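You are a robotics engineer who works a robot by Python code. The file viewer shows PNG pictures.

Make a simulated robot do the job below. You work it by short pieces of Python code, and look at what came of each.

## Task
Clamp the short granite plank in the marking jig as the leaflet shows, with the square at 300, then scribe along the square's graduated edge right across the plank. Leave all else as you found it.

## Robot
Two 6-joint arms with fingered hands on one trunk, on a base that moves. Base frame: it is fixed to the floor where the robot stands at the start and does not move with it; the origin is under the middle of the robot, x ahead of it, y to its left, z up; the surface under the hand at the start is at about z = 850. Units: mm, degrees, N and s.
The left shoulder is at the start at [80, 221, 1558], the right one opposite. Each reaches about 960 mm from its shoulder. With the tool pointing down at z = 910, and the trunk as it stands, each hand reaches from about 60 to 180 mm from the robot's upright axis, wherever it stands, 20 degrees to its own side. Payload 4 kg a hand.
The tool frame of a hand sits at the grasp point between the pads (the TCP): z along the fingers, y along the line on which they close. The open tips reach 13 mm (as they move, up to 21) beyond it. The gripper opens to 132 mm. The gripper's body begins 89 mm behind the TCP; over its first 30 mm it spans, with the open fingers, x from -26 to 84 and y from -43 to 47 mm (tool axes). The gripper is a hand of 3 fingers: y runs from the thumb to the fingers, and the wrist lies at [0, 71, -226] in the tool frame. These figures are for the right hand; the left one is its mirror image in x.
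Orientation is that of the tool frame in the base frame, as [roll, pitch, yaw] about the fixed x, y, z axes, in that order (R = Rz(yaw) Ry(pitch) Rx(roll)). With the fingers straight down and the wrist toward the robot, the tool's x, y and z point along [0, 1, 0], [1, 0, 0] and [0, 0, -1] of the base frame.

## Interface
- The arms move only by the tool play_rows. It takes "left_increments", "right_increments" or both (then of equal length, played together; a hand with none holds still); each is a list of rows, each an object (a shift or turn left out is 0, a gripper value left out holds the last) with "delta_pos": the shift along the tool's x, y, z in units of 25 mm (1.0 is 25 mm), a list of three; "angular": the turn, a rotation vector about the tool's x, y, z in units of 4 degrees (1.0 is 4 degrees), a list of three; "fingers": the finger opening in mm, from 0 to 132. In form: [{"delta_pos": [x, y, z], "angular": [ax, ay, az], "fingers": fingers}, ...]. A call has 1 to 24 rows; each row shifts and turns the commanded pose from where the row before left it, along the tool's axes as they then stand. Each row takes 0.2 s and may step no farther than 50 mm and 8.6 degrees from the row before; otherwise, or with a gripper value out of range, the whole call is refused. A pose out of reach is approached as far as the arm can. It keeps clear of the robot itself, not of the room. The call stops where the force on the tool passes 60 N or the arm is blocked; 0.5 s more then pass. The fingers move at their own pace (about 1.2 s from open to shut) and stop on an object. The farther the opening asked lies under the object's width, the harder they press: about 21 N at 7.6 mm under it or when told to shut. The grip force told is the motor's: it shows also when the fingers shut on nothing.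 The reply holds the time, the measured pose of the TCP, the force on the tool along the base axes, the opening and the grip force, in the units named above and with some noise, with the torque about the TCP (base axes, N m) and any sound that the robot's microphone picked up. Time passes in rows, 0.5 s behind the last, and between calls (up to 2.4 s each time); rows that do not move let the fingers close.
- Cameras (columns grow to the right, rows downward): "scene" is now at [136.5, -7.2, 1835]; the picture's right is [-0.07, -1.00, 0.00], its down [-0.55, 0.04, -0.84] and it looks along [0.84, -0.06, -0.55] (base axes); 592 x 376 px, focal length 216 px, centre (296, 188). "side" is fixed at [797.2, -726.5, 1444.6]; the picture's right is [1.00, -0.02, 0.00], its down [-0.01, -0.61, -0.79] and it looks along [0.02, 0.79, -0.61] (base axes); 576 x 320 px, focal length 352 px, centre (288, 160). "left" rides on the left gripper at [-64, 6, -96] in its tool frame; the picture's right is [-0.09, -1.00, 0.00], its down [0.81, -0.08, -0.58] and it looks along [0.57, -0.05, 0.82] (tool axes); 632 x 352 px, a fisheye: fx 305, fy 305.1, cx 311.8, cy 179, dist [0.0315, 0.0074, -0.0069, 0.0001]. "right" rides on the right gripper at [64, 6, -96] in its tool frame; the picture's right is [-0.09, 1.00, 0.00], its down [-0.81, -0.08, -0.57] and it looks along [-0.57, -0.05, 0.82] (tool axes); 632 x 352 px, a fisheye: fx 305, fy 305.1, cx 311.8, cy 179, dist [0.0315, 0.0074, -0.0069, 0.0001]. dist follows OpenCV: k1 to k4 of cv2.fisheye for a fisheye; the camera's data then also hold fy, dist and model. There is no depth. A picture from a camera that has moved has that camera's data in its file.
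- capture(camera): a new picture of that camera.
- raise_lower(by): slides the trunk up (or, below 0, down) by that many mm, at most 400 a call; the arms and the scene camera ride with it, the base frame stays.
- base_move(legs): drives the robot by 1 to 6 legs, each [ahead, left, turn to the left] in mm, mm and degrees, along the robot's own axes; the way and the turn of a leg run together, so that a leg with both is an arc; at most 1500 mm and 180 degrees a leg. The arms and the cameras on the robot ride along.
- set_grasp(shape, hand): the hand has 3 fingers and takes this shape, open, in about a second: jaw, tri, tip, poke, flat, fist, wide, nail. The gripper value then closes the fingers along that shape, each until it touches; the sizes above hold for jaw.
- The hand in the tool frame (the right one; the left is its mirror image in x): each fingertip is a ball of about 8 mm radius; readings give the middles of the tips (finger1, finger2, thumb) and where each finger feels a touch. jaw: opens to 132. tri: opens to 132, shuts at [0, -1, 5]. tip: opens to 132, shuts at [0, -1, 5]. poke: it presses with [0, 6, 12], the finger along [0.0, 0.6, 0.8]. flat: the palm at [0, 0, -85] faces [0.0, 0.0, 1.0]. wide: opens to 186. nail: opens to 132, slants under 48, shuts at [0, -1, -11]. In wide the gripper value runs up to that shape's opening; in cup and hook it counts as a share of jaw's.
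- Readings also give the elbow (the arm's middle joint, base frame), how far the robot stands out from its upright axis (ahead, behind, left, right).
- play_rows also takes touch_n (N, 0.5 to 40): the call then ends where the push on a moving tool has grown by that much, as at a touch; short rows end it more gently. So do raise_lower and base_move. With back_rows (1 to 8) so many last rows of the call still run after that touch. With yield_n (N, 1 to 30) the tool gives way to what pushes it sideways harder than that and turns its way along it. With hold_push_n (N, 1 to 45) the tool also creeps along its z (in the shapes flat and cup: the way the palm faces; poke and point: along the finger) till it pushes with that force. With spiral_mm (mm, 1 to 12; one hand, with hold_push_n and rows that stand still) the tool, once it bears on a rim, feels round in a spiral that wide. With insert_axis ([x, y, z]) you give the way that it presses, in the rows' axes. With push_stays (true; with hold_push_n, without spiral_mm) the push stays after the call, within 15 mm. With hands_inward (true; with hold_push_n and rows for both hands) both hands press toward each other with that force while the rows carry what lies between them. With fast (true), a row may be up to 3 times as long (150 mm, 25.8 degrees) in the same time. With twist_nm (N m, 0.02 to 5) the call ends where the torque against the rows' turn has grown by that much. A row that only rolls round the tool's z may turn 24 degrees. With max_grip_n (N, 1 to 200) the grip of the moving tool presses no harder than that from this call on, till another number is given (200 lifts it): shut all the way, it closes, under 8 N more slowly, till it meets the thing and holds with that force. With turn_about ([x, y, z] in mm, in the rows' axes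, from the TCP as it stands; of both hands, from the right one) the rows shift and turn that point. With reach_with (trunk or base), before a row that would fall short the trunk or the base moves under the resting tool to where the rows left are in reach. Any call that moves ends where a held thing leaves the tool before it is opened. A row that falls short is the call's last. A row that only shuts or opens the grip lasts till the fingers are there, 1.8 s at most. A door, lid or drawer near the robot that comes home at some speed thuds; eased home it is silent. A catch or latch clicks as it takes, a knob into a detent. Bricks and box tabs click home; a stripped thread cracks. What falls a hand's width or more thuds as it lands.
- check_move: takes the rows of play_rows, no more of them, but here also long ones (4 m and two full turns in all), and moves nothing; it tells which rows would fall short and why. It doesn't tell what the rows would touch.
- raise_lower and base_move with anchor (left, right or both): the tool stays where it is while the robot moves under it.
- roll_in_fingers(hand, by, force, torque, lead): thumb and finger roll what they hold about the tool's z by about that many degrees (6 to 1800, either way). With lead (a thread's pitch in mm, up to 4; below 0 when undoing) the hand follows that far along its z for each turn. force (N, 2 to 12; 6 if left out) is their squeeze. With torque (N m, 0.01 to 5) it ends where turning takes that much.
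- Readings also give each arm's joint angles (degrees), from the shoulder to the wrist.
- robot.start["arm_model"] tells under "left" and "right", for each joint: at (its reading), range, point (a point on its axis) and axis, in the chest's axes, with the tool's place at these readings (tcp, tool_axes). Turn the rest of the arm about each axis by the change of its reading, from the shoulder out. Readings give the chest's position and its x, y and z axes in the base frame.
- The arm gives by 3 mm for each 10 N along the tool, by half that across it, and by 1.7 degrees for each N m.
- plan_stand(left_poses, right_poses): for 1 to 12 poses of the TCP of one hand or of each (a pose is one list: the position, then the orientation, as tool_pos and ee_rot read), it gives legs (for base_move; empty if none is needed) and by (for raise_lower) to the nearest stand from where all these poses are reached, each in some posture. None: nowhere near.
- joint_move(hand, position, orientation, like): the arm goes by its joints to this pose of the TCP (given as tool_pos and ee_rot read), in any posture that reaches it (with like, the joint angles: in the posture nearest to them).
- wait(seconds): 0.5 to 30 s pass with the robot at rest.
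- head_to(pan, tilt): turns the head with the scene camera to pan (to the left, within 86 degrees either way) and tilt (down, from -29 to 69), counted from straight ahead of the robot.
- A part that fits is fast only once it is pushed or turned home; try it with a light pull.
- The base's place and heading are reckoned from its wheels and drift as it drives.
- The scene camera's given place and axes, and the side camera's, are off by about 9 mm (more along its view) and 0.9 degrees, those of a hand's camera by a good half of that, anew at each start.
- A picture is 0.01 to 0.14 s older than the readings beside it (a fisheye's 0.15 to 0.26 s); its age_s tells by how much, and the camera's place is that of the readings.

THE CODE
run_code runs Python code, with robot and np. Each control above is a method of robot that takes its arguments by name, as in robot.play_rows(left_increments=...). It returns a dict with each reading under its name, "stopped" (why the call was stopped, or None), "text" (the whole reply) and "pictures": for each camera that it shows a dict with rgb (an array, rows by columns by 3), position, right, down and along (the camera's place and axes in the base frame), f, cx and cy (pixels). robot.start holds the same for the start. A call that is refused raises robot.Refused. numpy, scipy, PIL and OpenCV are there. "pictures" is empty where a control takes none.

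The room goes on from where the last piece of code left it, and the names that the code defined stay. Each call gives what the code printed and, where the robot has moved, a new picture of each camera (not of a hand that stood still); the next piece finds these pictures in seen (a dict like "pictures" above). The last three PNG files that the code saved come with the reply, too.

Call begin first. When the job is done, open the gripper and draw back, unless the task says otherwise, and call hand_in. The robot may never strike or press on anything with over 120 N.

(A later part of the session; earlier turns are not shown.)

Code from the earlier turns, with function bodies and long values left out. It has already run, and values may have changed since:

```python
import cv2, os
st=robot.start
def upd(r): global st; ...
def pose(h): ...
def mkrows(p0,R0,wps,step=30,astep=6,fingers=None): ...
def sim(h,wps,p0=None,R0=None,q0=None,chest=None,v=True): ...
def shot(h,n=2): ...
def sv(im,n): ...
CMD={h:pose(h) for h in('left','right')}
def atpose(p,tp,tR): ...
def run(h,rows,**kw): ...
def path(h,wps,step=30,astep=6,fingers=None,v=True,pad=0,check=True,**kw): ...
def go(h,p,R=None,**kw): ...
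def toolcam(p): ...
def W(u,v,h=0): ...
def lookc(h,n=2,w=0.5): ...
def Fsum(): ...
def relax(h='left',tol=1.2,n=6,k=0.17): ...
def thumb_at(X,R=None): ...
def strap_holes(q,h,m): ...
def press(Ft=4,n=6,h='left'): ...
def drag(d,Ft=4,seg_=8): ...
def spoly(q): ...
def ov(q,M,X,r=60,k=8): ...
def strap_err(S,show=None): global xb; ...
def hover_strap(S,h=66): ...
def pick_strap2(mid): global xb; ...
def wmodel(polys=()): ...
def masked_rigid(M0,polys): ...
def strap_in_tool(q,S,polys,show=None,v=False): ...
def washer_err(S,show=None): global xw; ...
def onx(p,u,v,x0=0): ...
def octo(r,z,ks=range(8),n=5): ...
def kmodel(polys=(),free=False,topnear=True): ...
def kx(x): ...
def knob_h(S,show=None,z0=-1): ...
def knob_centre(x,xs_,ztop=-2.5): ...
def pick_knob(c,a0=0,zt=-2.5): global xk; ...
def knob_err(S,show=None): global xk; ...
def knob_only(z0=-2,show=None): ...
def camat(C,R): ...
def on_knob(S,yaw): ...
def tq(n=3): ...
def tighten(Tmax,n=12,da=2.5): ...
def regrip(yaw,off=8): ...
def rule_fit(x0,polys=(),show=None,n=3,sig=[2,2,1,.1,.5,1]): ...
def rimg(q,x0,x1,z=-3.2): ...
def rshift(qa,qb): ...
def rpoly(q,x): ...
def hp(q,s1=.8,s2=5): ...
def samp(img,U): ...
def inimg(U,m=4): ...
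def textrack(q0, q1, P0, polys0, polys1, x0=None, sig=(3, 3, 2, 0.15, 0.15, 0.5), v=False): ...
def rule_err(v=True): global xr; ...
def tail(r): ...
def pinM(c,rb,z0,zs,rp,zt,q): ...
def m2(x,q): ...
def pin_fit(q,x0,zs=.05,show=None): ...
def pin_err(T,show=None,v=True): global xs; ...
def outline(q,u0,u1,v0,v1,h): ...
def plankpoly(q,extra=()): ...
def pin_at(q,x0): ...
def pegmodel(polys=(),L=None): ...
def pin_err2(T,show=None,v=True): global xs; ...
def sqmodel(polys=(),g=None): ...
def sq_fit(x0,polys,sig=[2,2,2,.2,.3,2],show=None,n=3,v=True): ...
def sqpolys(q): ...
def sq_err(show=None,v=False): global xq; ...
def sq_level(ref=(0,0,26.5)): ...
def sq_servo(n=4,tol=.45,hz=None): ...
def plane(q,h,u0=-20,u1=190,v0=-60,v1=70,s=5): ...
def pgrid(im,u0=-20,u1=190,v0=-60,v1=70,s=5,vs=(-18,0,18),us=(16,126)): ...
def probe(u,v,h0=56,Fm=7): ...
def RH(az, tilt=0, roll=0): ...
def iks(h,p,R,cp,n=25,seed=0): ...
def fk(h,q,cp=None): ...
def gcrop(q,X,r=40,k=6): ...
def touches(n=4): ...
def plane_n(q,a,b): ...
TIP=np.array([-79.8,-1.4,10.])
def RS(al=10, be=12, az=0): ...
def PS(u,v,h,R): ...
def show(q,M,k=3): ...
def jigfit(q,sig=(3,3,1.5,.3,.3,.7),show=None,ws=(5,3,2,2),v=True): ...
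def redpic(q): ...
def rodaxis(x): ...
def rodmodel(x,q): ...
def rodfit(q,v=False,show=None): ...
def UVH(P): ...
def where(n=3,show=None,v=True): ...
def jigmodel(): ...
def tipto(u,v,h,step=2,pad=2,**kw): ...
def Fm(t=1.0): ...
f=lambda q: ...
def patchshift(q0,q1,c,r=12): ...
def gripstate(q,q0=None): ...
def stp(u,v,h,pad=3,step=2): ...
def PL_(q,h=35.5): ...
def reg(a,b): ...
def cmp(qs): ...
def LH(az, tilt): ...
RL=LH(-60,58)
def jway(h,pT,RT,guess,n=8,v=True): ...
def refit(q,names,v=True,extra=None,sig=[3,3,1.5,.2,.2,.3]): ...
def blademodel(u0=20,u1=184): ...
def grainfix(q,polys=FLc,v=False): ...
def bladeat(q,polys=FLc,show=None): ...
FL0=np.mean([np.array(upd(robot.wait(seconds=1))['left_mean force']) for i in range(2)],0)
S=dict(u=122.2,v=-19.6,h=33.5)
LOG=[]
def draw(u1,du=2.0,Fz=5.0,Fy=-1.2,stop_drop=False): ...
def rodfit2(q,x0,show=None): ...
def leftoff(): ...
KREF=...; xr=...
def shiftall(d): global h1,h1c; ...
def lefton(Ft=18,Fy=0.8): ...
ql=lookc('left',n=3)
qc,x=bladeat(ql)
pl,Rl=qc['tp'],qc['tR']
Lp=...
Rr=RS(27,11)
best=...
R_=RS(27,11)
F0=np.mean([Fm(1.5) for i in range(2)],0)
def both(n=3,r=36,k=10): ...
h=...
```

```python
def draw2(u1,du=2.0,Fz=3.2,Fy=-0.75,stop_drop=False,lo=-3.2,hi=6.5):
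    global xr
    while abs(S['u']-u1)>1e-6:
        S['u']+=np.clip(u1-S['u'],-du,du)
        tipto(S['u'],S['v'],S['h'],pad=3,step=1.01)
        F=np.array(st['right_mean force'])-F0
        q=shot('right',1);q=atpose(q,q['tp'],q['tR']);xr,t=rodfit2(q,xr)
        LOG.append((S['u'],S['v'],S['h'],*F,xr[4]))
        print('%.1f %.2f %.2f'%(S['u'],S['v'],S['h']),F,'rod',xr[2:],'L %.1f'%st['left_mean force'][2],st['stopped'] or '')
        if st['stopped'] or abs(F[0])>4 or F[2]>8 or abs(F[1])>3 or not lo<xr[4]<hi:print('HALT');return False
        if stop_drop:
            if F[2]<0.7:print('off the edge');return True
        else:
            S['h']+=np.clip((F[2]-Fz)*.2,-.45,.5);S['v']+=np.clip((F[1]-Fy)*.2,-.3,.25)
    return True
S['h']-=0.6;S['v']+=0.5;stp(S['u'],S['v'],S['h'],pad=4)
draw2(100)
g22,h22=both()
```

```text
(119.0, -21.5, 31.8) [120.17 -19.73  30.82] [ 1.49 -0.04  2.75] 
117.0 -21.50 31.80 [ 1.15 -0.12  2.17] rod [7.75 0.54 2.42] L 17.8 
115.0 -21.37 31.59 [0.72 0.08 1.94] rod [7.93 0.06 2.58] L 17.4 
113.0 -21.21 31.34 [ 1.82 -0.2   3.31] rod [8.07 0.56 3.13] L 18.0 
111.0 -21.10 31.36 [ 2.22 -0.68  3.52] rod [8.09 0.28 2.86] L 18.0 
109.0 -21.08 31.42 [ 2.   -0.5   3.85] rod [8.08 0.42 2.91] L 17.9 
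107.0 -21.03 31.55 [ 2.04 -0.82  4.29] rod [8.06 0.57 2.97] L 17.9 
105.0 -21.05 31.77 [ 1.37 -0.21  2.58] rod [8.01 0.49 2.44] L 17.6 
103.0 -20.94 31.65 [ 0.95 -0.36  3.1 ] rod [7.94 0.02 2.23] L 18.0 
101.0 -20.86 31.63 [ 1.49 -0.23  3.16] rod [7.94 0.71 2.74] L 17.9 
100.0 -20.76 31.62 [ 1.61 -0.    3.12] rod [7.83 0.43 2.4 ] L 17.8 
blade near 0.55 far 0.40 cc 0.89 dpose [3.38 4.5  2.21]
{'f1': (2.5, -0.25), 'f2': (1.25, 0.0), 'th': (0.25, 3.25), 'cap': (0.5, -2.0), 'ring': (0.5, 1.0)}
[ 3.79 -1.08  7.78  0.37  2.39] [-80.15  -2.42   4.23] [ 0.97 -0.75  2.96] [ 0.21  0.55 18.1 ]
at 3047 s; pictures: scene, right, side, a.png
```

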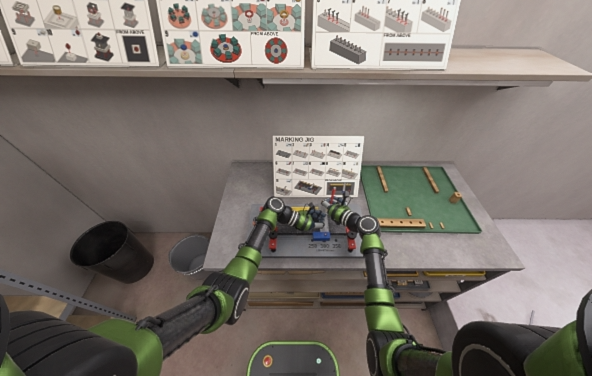

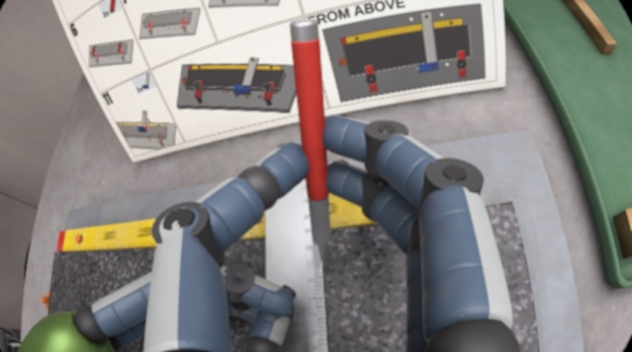

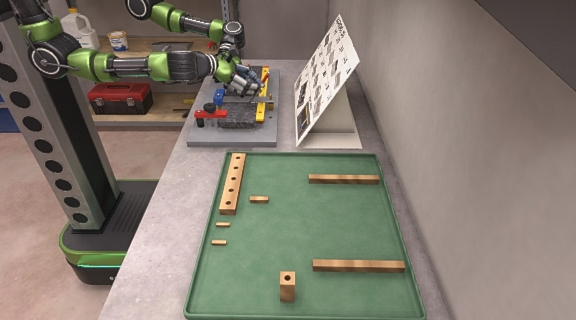

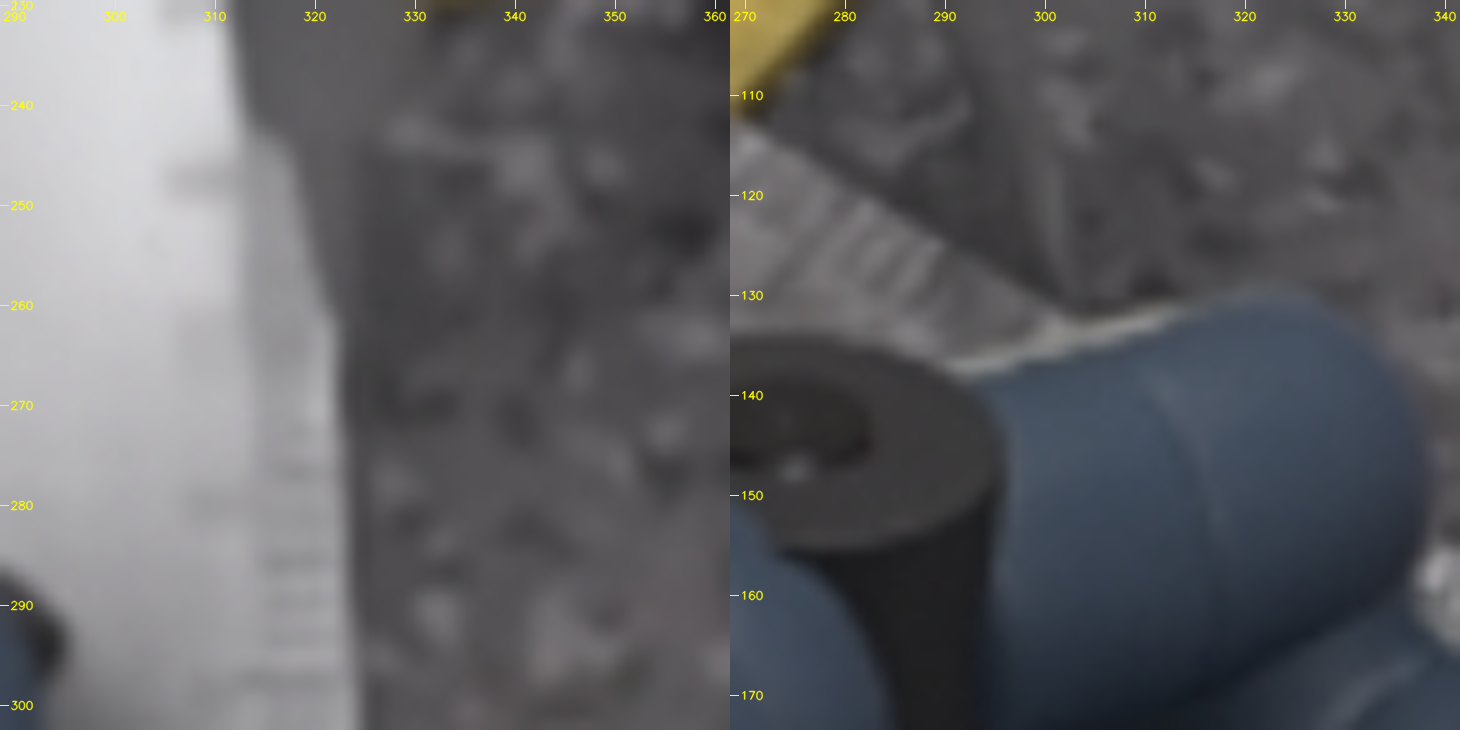

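```python
ok=draw2(24,du=2.5,Fz=4.0,Fy=-0.8)
g23,h23=both()
```

```text
97.5 -20.61 31.60 [ 1.84 -0.5   3.35] rod [7.75 0.1  1.56] L 18.3 
95.0 -20.55 31.47 [ 0.96 -0.41  2.08] rod [7.68 0.19 1.3 ] L 17.6 
92.5 -20.47 31.09 [ 1.08 -0.48  2.33] rod [ 7.58 -0.1   0.71] L 17.9 
90.0 -20.41 30.75 [ 1.76 -0.04  3.66] rod [7.49 0.32 1.24] L 17.7 
87.5 -20.25 30.68 [ 2.22 -0.56  3.81] rod [7.48 0.24 1.35] L 17.6 
85.0 -20.21 30.64 [ 1.63 -0.27  2.81] rod [7.44 0.39 1.27] L 17.6 
82.5 -20.10 30.41 [ 2.05 -0.83  4.5 ] rod [7.42 0.07 1.7 ] L 17.4 
80.0 -20.11 30.51 [ 1.1  -0.65  2.56] rod [ 7.36 -0.12  0.56] L 17.7 
77.5 -20.08 30.22 [ 2.26 -0.89  4.39] rod [7.34 0.02 1.14] L 17.9 
75.0 -20.09 30.30 [ 2.57 -1.09  5.11] rod [7.33 0.28 2.04] L 17.6 
72.5 -20.15 30.52 [ 1.94 -0.59  3.56] rod [ 7.24 -0.08  1.13] L 18.0 
70.0 -20.11 30.43 [ 1.98 -1.37  4.51] rod [ 7.23 -0.12  1.49] L 17.7 
67.5 -20.22 30.53 [ 2.21 -0.93  3.9 ] rod [7.22 0.04 1.47] L 17.6 
65.0 -20.25 30.51 [ 2.19 -1.17  4.89] rod [ 7.22 -0.11  1.72] L 17.4 
62.5 -20.32 30.69 [ 2.36 -0.97  3.98] rod [7.25 0.23 1.75] L 17.6 
60.0 -20.36 30.69 [ 1.73 -0.29  3.39] rod [7.22 0.37 1.29] L 17.6 
57.5 -20.26 30.56 [ 1.81 -0.71  3.31] rod [7.16 0.51 2.17] L 17.7 
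55.0 -20.24 30.43 [ 1.97 -1.63  4.49] rod [ 7.13 -0.38  2.37] L 17.3 
52.5 -20.40 30.52 [ 1.94 -1.44  3.67] rod [ 7.1  -0.51  2.29] L 17.6 
50.0 -20.53 30.46 [ 1.88 -0.74  2.98] rod [ 7.07 -0.54  1.96] L 17.4 
47.5 -20.52 30.25 [ 2.08 -0.86  3.51] rod [7.06 0.03 2.44] L 17.5 
45.0 -20.53 30.15 [ 2.55 -0.83  4.8 ] rod [7.07 0.05 3.26] L 17.7 
42.5 -20.54 30.31 [ 1.91 -0.5   2.91] rod [7.08 0.1  2.56] L 17.6 
40.0 -20.48 30.09 [ 1.76 -0.74  3.4 ] rod [7.1  0.47 2.85] L 17.4 
37.5 -20.47 29.97 [ 2.2  -0.63  4.35] rod [7.13 0.2  3.04] L 17.9 
35.0 -20.43 30.04 [ 2.08 -0.44  4.56] rod [7.12 0.3  3.44] L 17.8 
32.5 -20.36 30.16 [ 2.03 -0.57  3.88] rod [7.14 0.14 3.07] L 18.0 
30.0 -20.31 30.13 [ 2.17 -1.06  4.52] rod [ 7.09 -0.21  3.04] L 17.6 
27.5 -20.37 30.24 [ 1.94 -0.6   4.08] rod [7.14 0.25 3.16] L 17.6 
25.0 -20.33 30.25 [ 1.72 -0.44  4.22] rod [7.12 0.76 3.29] L 17.3 
24.0 -20.25 30.30 [ 2.15 -0.45  3.7 ] rod [7.09 0.27 2.95] L 17.6 
blade near 0.84 far 0.31 cc 0.51 dpose [3.67 4.33 2.38]
{'f1': (1.5, 0.0), 'f2': (0.75, 0.25), 'th': (-0.25, 3.0), 'cap': (-0.75, -3.5), 'ring': (0.5, 1.25)}
[ 4.31 -1.42  7.12  0.28  3.12] [-79.58  -2.62   2.51] [ 2.15 -0.53  3.51] [-0.03  0.13 17.23]
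at 3089 s; pictures: scene, right, side, a.png
```

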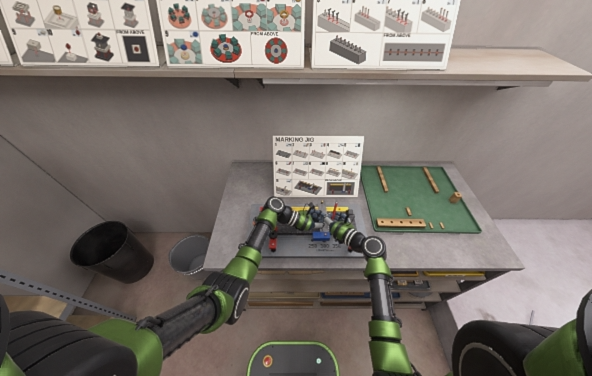

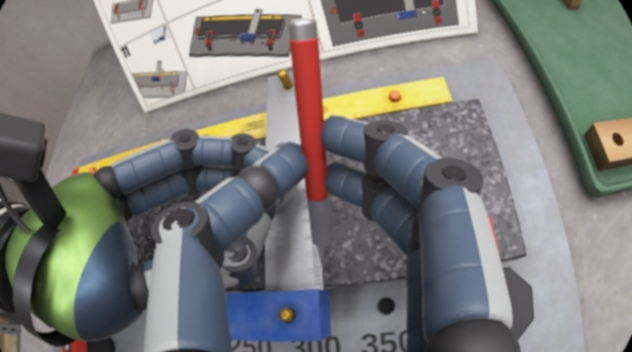

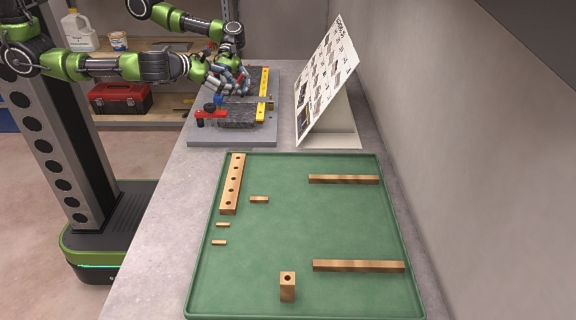

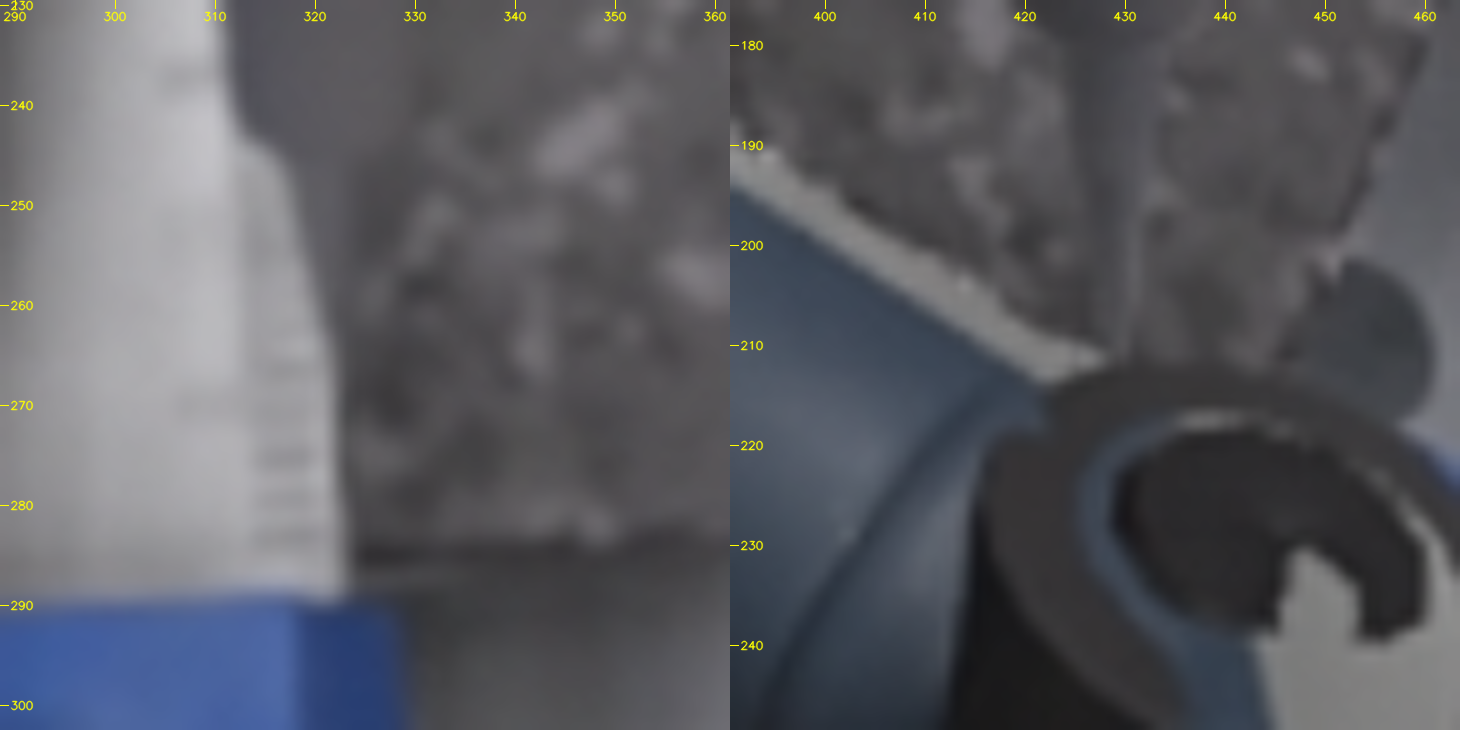

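```python
draw2(19,du=1.25,Fz=4.2,Fy=-0.8)
ims=[]
for u in(18,17,16,15,14):
    ok=draw2(u,du=1,stop_drop=True);q=lookc('right',n=2);ims.append(gcrop(toolcam(q),TIP+[0,0,-8],r=22,k=8))
    F=np.array(st['right_mean force'])-F0;print('   ',F)
    if not ok or F[2]<1.2 or F[0]>3.3:break
sv(np.hstack(ims),'a.png')
```

```text
22.8 -20.18 30.24 [ 1.94 -0.43  4.13] rod [7.15 0.25 3.21] L 18.0 
21.5 -20.11 30.23 [ 1.29 -0.27  3.31] rod [7.19 0.29 3.  ] L 17.5 
20.2 -20.00 30.05 [ 2.19 -0.94  3.93] rod [ 7.18 -0.15  3.32] L 17.8 
19.0 -20.03 29.99 [ 1.88 -0.2   3.81] rod [7.16 0.17 3.19] L 17.8 
18.0 -19.91 29.92 [ 2.07 -0.76  3.77] rod [ 7.17 -0.14  3.21] L 17.8 
    [ 2.09 -0.71  3.97]
17.0 -19.91 29.92 [ 2.14 -0.64  4.22] rod [7.25 0.14 3.36] L 17.9 
    [ 1.99 -0.21  3.91]
16.0 -19.91 29.92 [ 2.16 -0.42  3.91] rod [7.31 0.6  4.16] L 17.5 
    [ 1.89 -0.56  4.04]
15.0 -19.91 29.92 [-0.2  -0.2   0.22] rod [ 7.26 -0.13  3.69] L 17.9 
off the edge
    [-0.51 -0.24  0.76]
at 3099 s; pictures: scene, right, side, a.png
```

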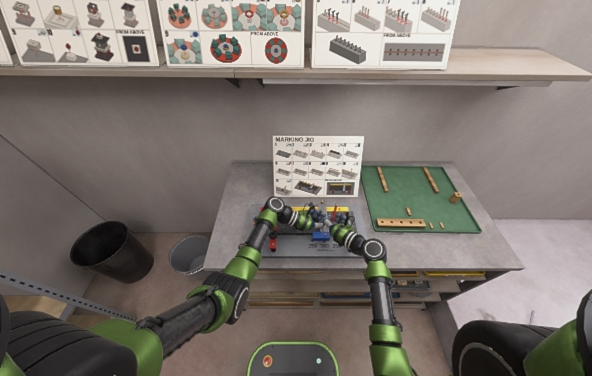

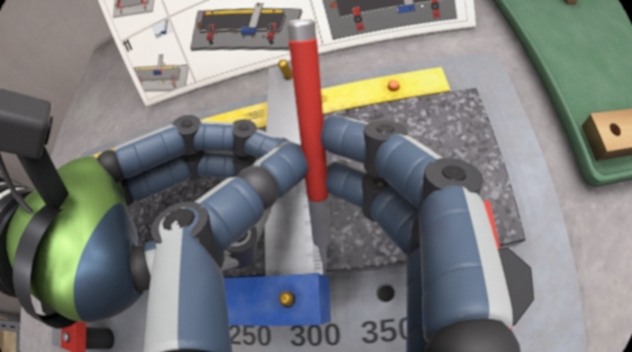

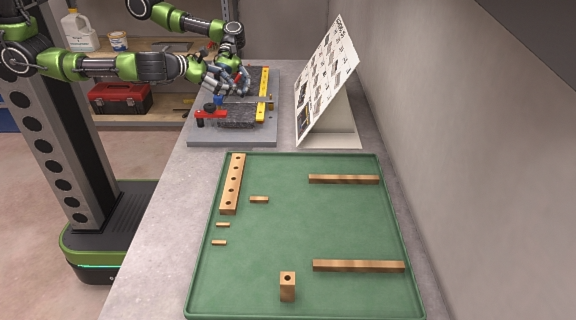

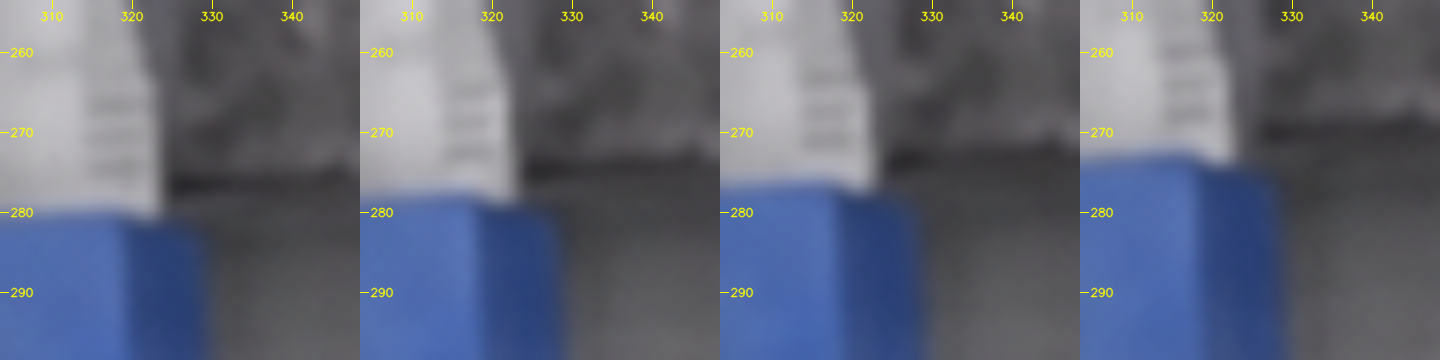

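```python
stp(16,-21,35);stp(20,-25,46)
tipto(40,-42,62,step=4,touch_n=3);m1=lookc('right',n=5)
tipto(90,-42,62,step=6,touch_n=3);m2=lookc('right',n=5)
print(rodfit2(m2,xr))
sv(np.hstack([cv2.resize(q['rgb'][150:352,240:380],None,fx=6,fy=6,interpolation=cv2.INTER_CUBIC) for q in(m1,m2)]),'a.png')
```

```text
(16, -21, 35) [ 16.12 -20.35  35.18] [ 0.53 -0.64 -0.05] 
(20, -25, 46) [ 20.09 -24.58  46.38] [-0.24  0.05 -0.02] 
(array([ 3.98, -1.44,  7.16, -0.47,  0.81]), array([-80.03,  -1.54,   5.92]))
at 3108 s; pictures: scene, right, side, a.png
```

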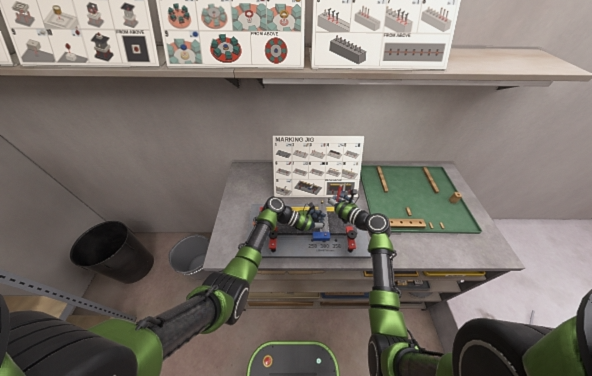

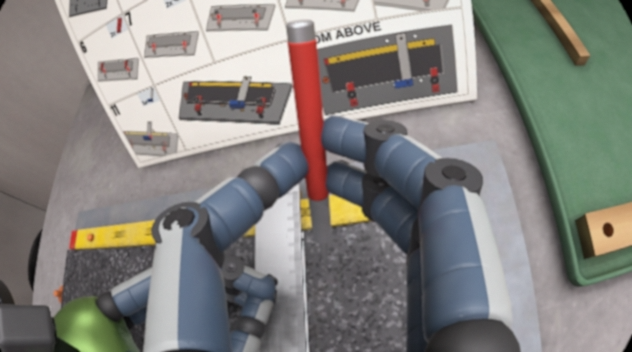

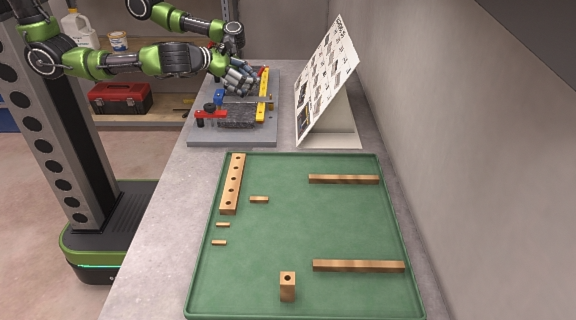

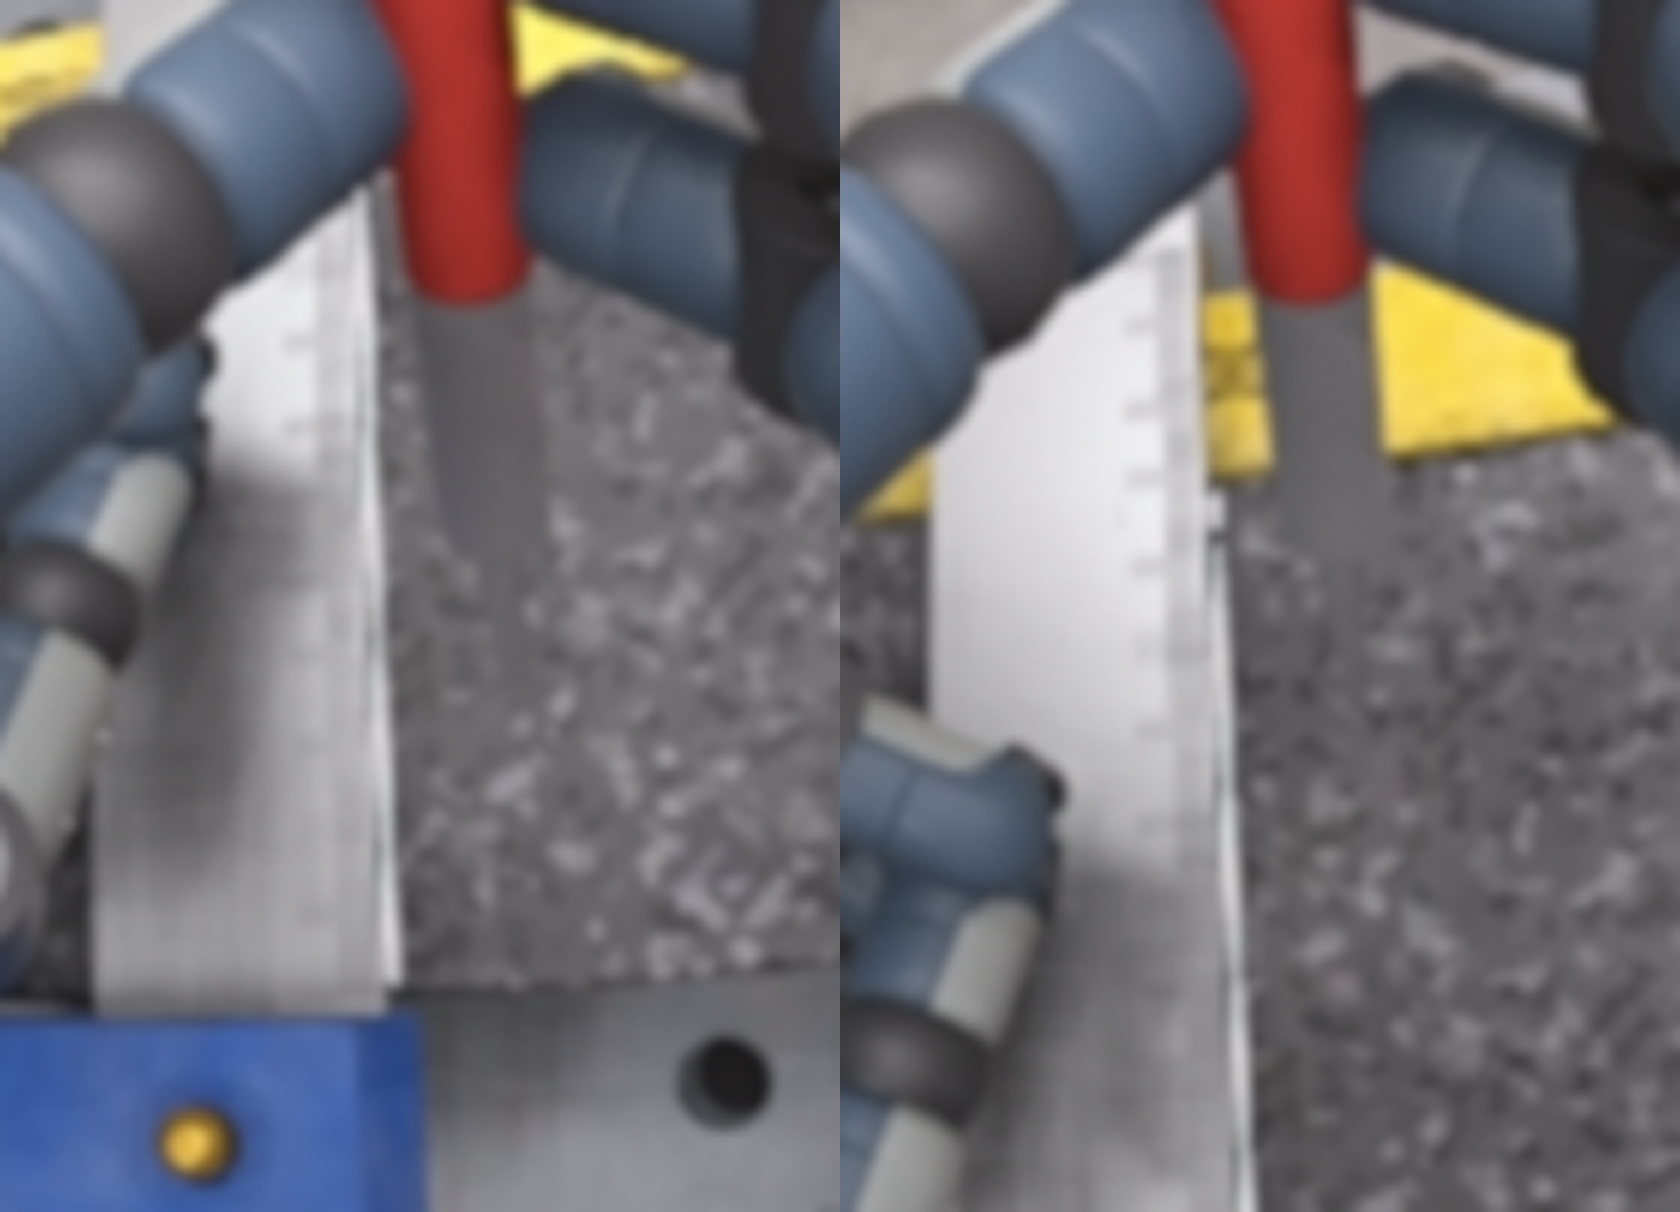

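```python
R_=RS(26.5,11)
tipto(126,-27,46,step=5,touch_n=3);tipto(121.5,-22,38,step=1.5,pad=3)
F0=np.mean([Fm(1.5) for i in range(3)],0);print(F0)
g24,h24=both()
```

```text
[ 0.06  0.04 -0.47]
blade near 1.05 far 0.28 cc 0.97 dpose [3.62 4.55 2.58]
{'f1': (1.5, 0.0), 'f2': (1.0, 0.5), 'th': (-0.25, 3.25), 'cap': (-2.75, -1.0), 'ring': (1.0, 0.75)}
[ 3.76 -1.49  7.58 -0.64  1.48] [-80.22  -1.33   5.37] [-0.1  -0.06  0.31] [ 0.31  0.18 18.05]
at 3118 s; pictures: scene, right, side, a.png
```

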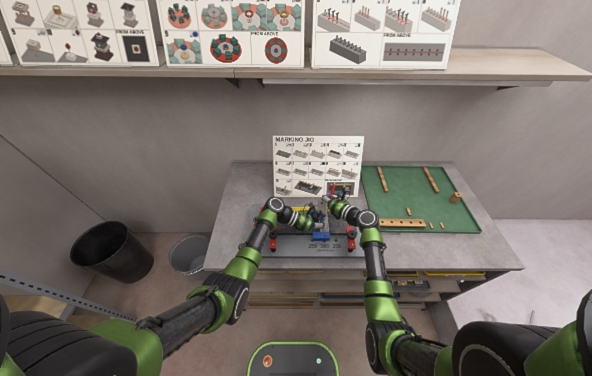

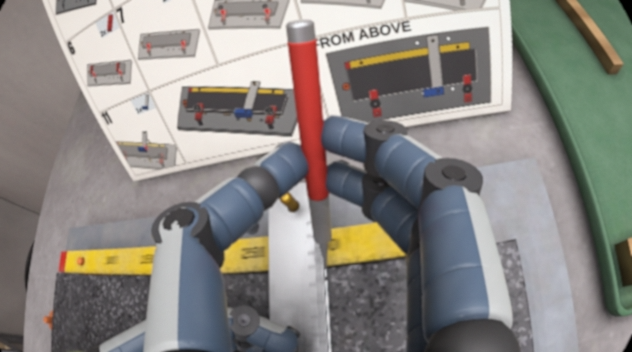

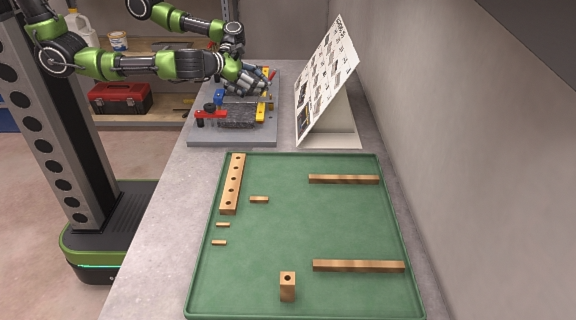

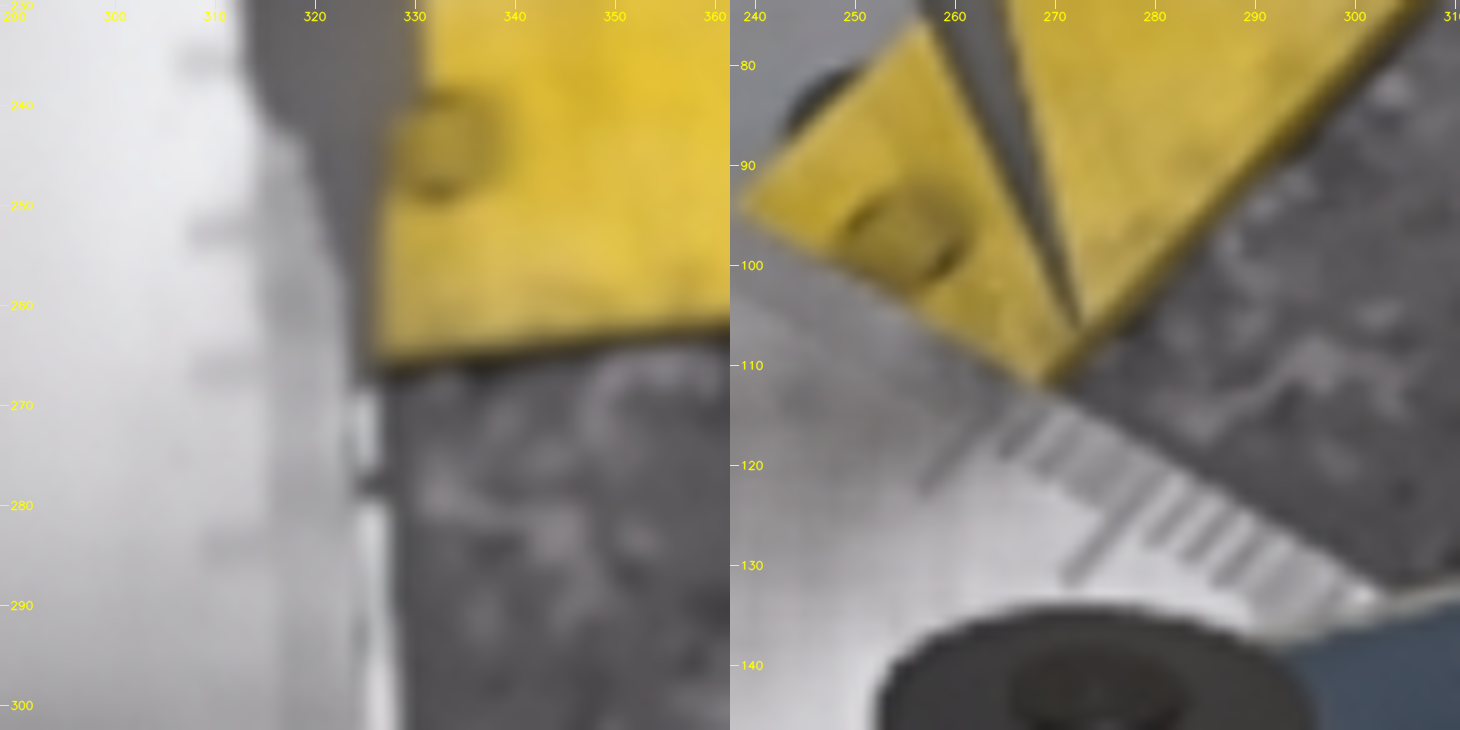

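```python
h=38.
for i in range(20):
    h-=1.0 if h>34.5 else 0.6;F=stp(122.2,-21,h,pad=3)
    if F[2]>0.9 or h<28.5:break
S.update(u=122.2,v=-21.,h=h)
g25,h25=both()
```

```text
(122.2, -21, 37.0) [124.04 -21.02  35.43] [0.21 0.07 0.03] 
(122.2, -21, 36.0) [123.63 -20.03  35.03] [-0.15 -0.08  0.27] 
(122.2, -21, 35.0) [123.05 -21.14  34.33] [-0.33  0.05 -0.12] 
(122.2, -21, 34.0) [123.34 -20.63  33.73] [-0.42 -0.03 -0.29] 
(122.2, -21, 33.4) [123.83 -20.12  31.93] [-0.07 -0.3   0.  ] 
(122.2, -21, 32.8) [123.73 -20.12  31.83] [ 0.11  0.16 -0.06] 
(122.2, -21, 32.2) [124.13 -20.22  31.53] [-0.25 -0.19  0.1 ] 
(122.2, -21, 31.6) [124.13 -20.22  31.53] [-0.29  0.11  0.16] 
(122.2, -21, 31.0) [124.01 -19.12  30.33] [0.52 0.12 0.53] 
(122.2, -21, 30.4) [124.11 -19.22  30.53] [ 0.14 -0.14  0.02] 
(122.2, -21, 29.8) [124.12 -19.82  28.93] [ 0.24 -0.16  0.  ] 
(122.2, -21, 29.2) [124.22 -19.82  29.03] [0.05 0.12 0.25] 
(122.2, -21, 28.6) [123.73 -20.02  27.23] [ 0.37 -0.58  1.64] 
blade near 1.03 far 0.19 cc 0.96 dpose [3.67 4.47 2.52]
{'f1': (1.75, 0.0), 'f2': (0.75, 0.25), 'th': (-0.25, 3.25), 'cap': (-2.0, -1.25), 'ring': (0.0, 0.5)}
[ 3.86 -1.5   7.76 -0.15  1.21] [-80.14  -2.07   5.94] [ 0.81 -0.58  1.96] [ 0.01 -0.02 18.04]
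at 3131 s; pictures: scene, right, side, a.png
```

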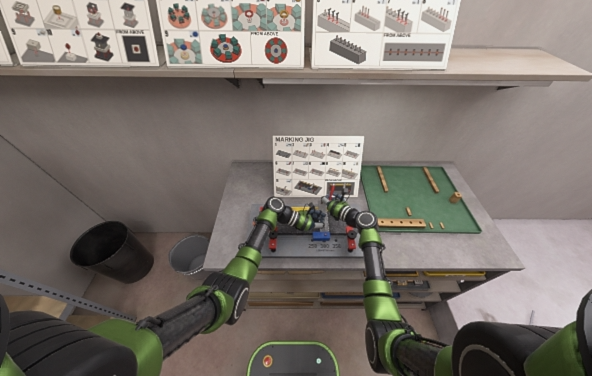

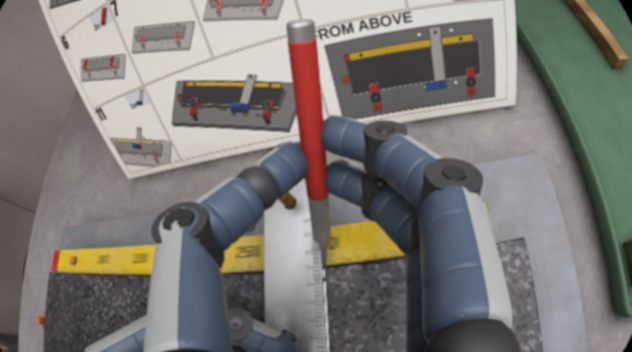

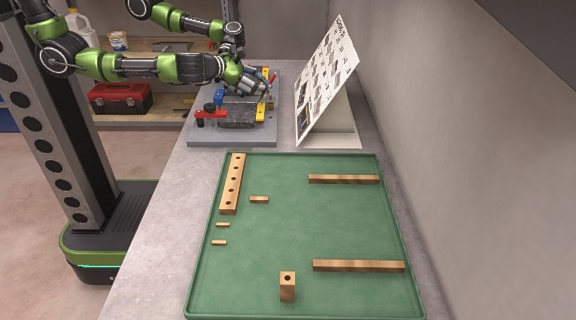

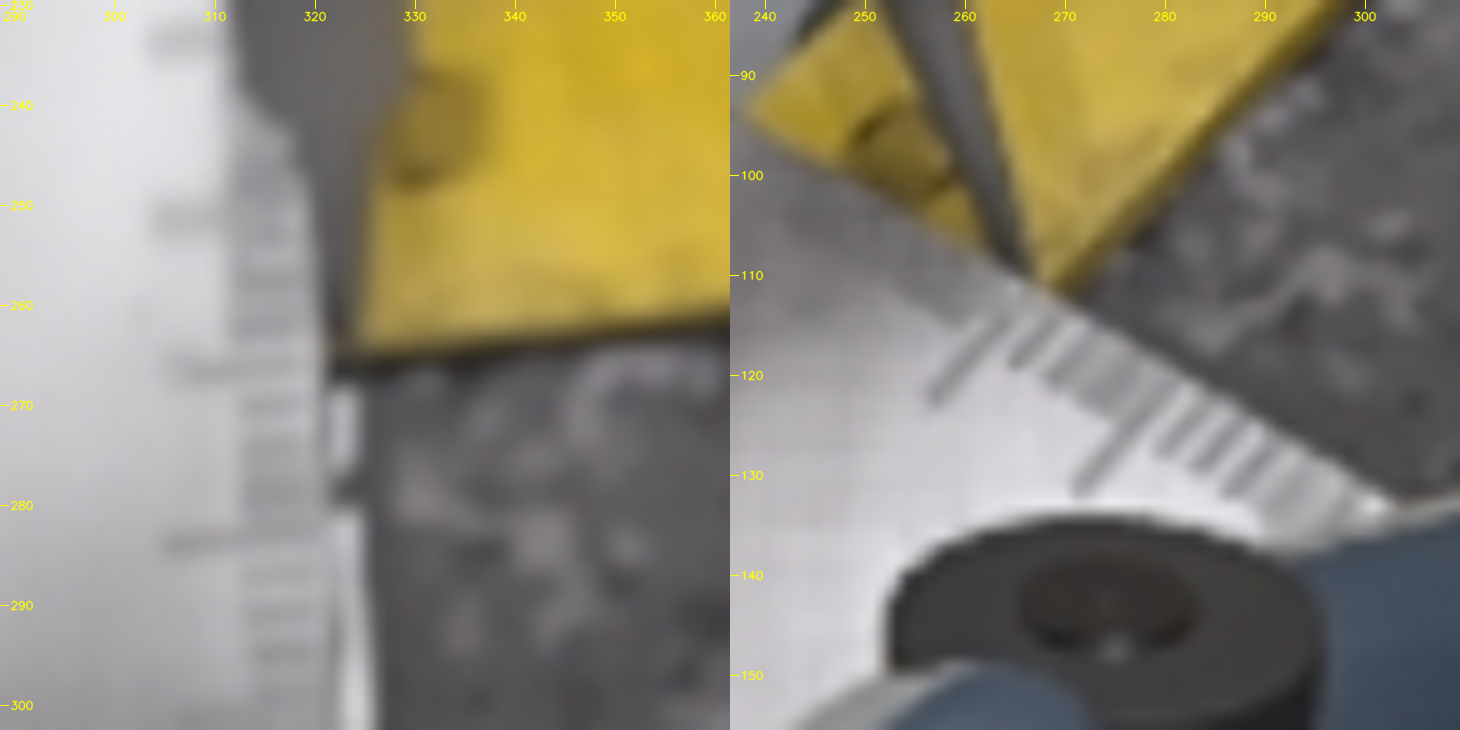

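```python
stp(122.6,-21.3,35.5);stp(120,-21.2,35.5)
h=35.5
for i in range(12):
    h-=0.6;F=stp(120,-21.2,h,pad=3)
    if F[2]>0.9 or h<30:break
S.update(u=120.,v=-21.2,h=h)
g26,h26=both()
```

```text
(122.6, -21.3, 35.5) [123.62 -20.78  34.09] [-0.03  0.2  -0.12] 
(120, -21.2, 35.5) [122.73 -21.4   34.19] [ 0.05 -0.13 -0.1 ] 
(120, -21.2, 34.9) [121.62 -20.82  34.09] [ 0.   -0.01  0.18] 
(120, -21.2, 34.3) [122.52 -20.8   32.29] [-0.04  0.21 -0.22] 
(120, -21.2, 33.7) [121.51 -20.32  32.09] [-0.03 -0.38 -0.43] 
(120, -21.2, 33.1) [121.91 -20.41  31.79] [ 0.05 -0.18 -0.16] 
(120, -21.2, 32.5) [122.54 -21.8   31.89] [-0.31  0.06  0.  ] 
(120, -21.2, 31.9) [122.41 -20.2   32.39] [-0.43  0.18  0.23] 
(120, -21.2, 31.3) [122.14 -21.71  30.59] [ 0.05 -0.17  0.38] 
(120, -21.2, 30.7) [123.12 -20.99  30.29] [ 0.19 -0.45  1.04] 
blade near 1.03 far 0.23 cc 0.96 dpose [3.64 4.47 2.46]
{'f1': (1.5, 0.0), 'f2': (0.75, 0.25), 'th': (-0.25, 3.25), 'cap': (0.0, -3.0), 'ring': (-0.25, 1.5)}
[ 3.78 -1.45  7.94  0.87  4.01] [-80.02  -3.5    2.03] [-0.16 -0.04  0.79] [ 0.2  -0.1  17.54]
at 3142 s; pictures: scene, side, a.png
```

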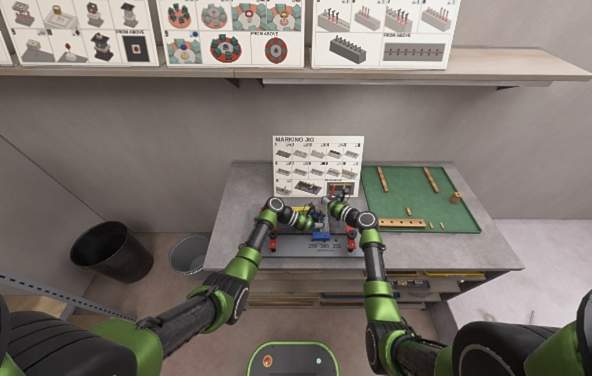

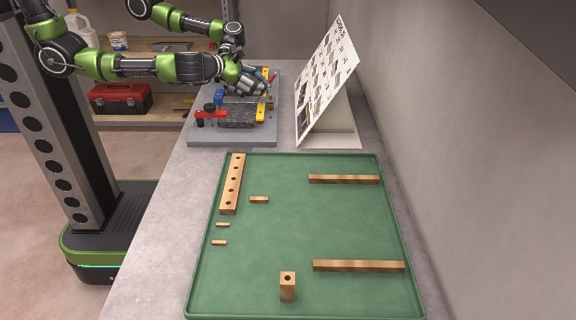

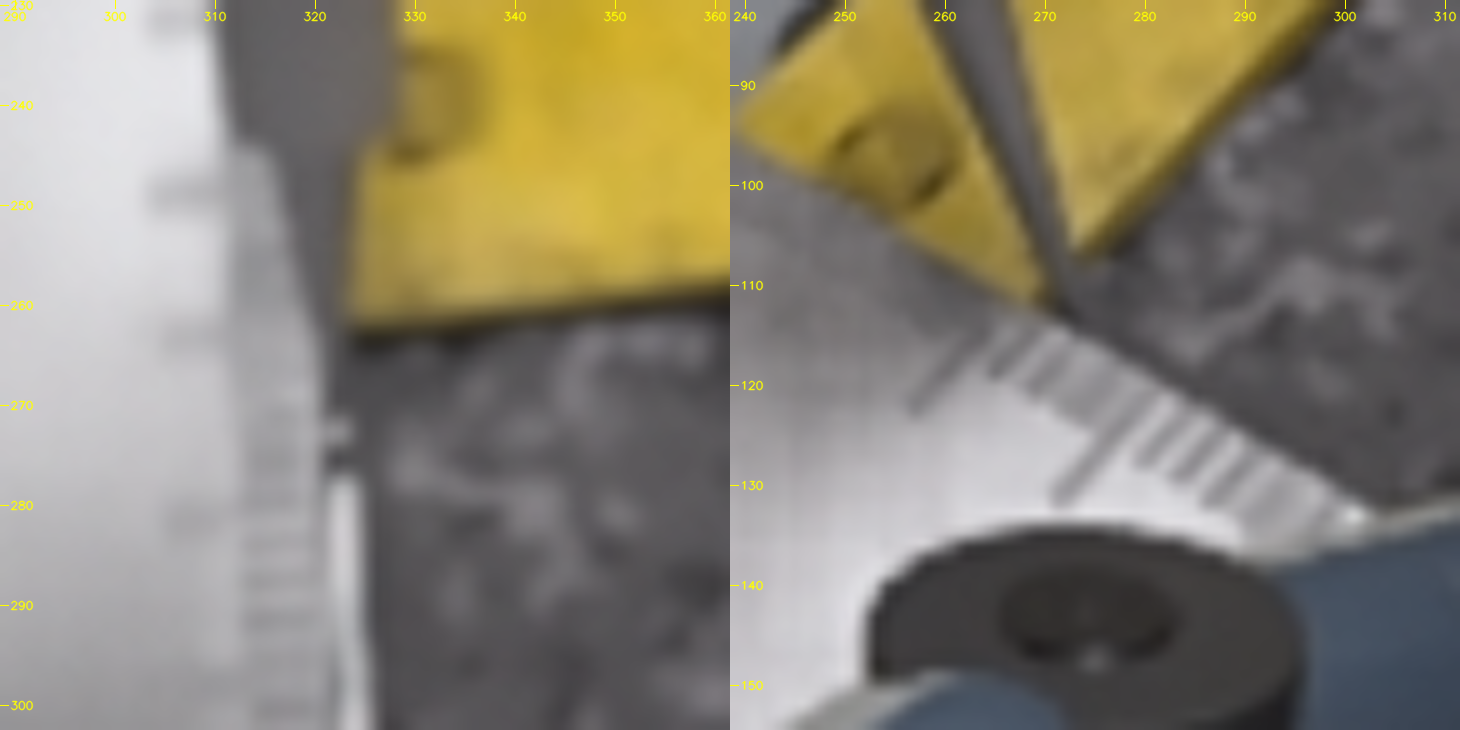

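```python
for i in range(6):
    S['h']-=0.5;F=stp(S['u'],S['v'],S['h'],pad=4)
    q=lookc('right',n=1);xr,t=rodfit2(q,xr);print('  ',xr)
    if F[2]>4.0 or xr[4]>6.5:break
a=gcrop(toolcam(q),TIP,r=24,k=12);sv(a,'a.png')
```

```text
(120.0, -21.2, 30.2) [122.61 -20.3   30.19] [ 0.74 -0.83  2.24] 
   [ 3.99 -1.46  7.93  0.45  5.25]
(120.0, -21.2, 29.7) [122.51 -20.2   29.99] [ 0.83 -0.76  2.89] 
   [ 3.93 -1.47  8.06  0.48  5.75]
(120.0, -21.2, 29.2) [122.29 -20.18  29.94] [ 0.56 -0.42  2.33] 
   [ 3.85 -1.48  8.17  0.5   6.03]
(120.0, -21.2, 28.7) [122.26 -20.4   29.63] [ 1.28 -0.66  2.93] 
   [ 3.94 -1.45  8.22  0.64  6.38]
(120.0, -21.2, 28.2) [121.26 -20.42  29.73] [ 0.88 -0.56  3.22] 
   [ 3.94 -1.47  8.22  0.68  6.6 ]
at 3150 s; pictures: scene, side, a.png
```

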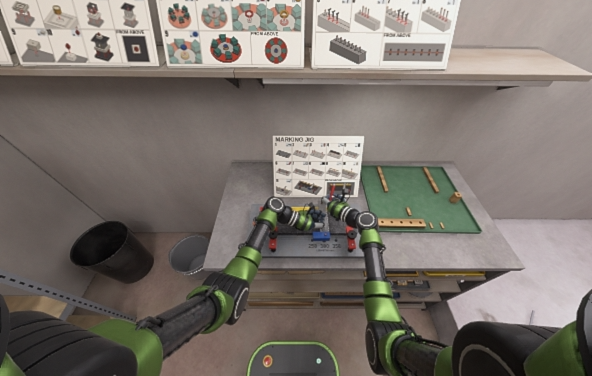

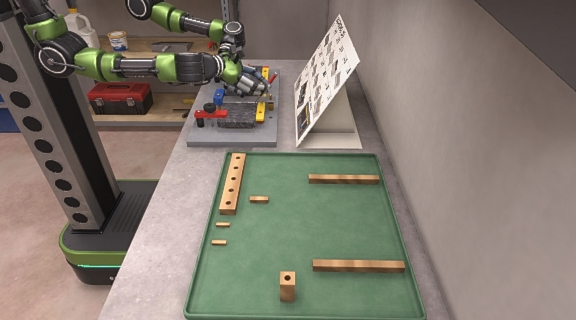

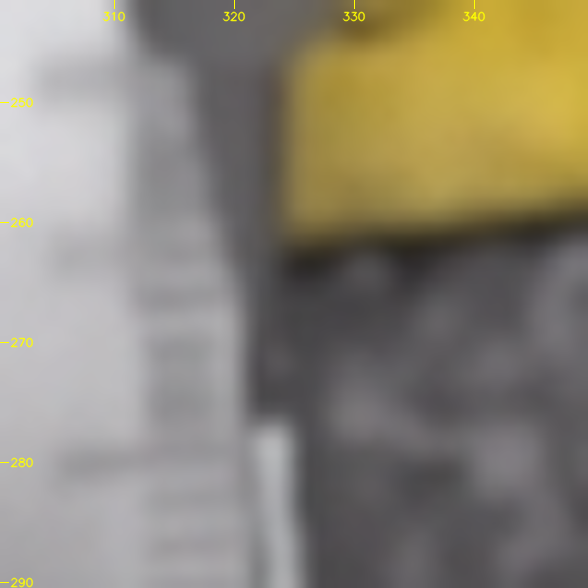

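```python
S['h']-=0.3
ok=draw2(108,du=1.5,Fz=4.3,Fy=-0.85,hi=8.0)
if ok: ok=draw2(80,du=2.5,Fz=4.4,Fy=-0.85,hi=7.5)
touches(1)
```

```text
118.5 -21.20 27.90 [ 1.76 -0.91  3.56] rod [8.26 0.61 6.76] L 17.7 
117.0 -21.21 27.75 [ 1.55 -0.91  3.89] rod [8.28 0.9  6.61] L 17.4 
115.5 -21.22 27.67 [ 1.87 -0.91  4.13] rod [8.27 0.55 6.49] L 17.7 
114.0 -21.23 27.64 [ 1.55 -0.5   4.07] rod [8.27 0.63 6.29] L 17.9 
112.5 -21.16 27.59 [ 2.28 -0.68  4.79] rod [8.22 0.35 6.88] L 17.5 
111.0 -21.13 27.69 [ 1.99 -0.7   4.75] rod [8.18 0.78 7.43] L 17.3 
109.5 -21.10 27.78 [ 1.69 -0.56  4.13] rod [8.15 0.88 6.25] L 17.7 
108.0 -21.04 27.75 [ 1.85 -0.96  3.93] rod [8.13 0.41 6.16] L 17.6 
105.5 -21.06 27.68 [ 1.79 -0.97  4.65] rod [8.08 0.78 6.93] L 17.6 
103.0 -21.08 27.73 [ 1.82 -0.66  3.7 ] rod [8.07 0.7  6.28] L 18.0 
100.5 -21.05 27.59 [ 2.2  -0.89  3.8 ] rod [8.01 0.4  6.2 ] L 17.8 
98.0 -21.05 27.47 [ 2.28 -0.51  4.19] rod [7.96 0.54 6.82] L 17.5 
95.5 -20.98 27.43 [ 1.84 -0.5   4.49] rod [7.87 0.27 7.04] L 17.5 
93.0 -20.91 27.44 [ 1.92 -0.79  4.07] rod [7.8  0.57 6.56] L 17.4 
90.5 -20.90 27.38 [ 1.46 -0.53  4.57] rod [7.72 0.63 5.69] L 17.9 
88.0 -20.84 27.41 [ 0.74 -0.1   3.08] rod [7.72 0.47 7.58] L 17.9 
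HALT
[[12.1, 4.3, 4.3], [-11.0, 4.3, 4.4], [0.1, -5.0, 3.7]] [[12.1, 10.2, 4.1], [-11.6, 9.4, 4.9], [0.0, -10.9, 3.7]] [0.63, -0.36, 2.81] 6.0
at 3170 s; pictures: scene, right, side
```

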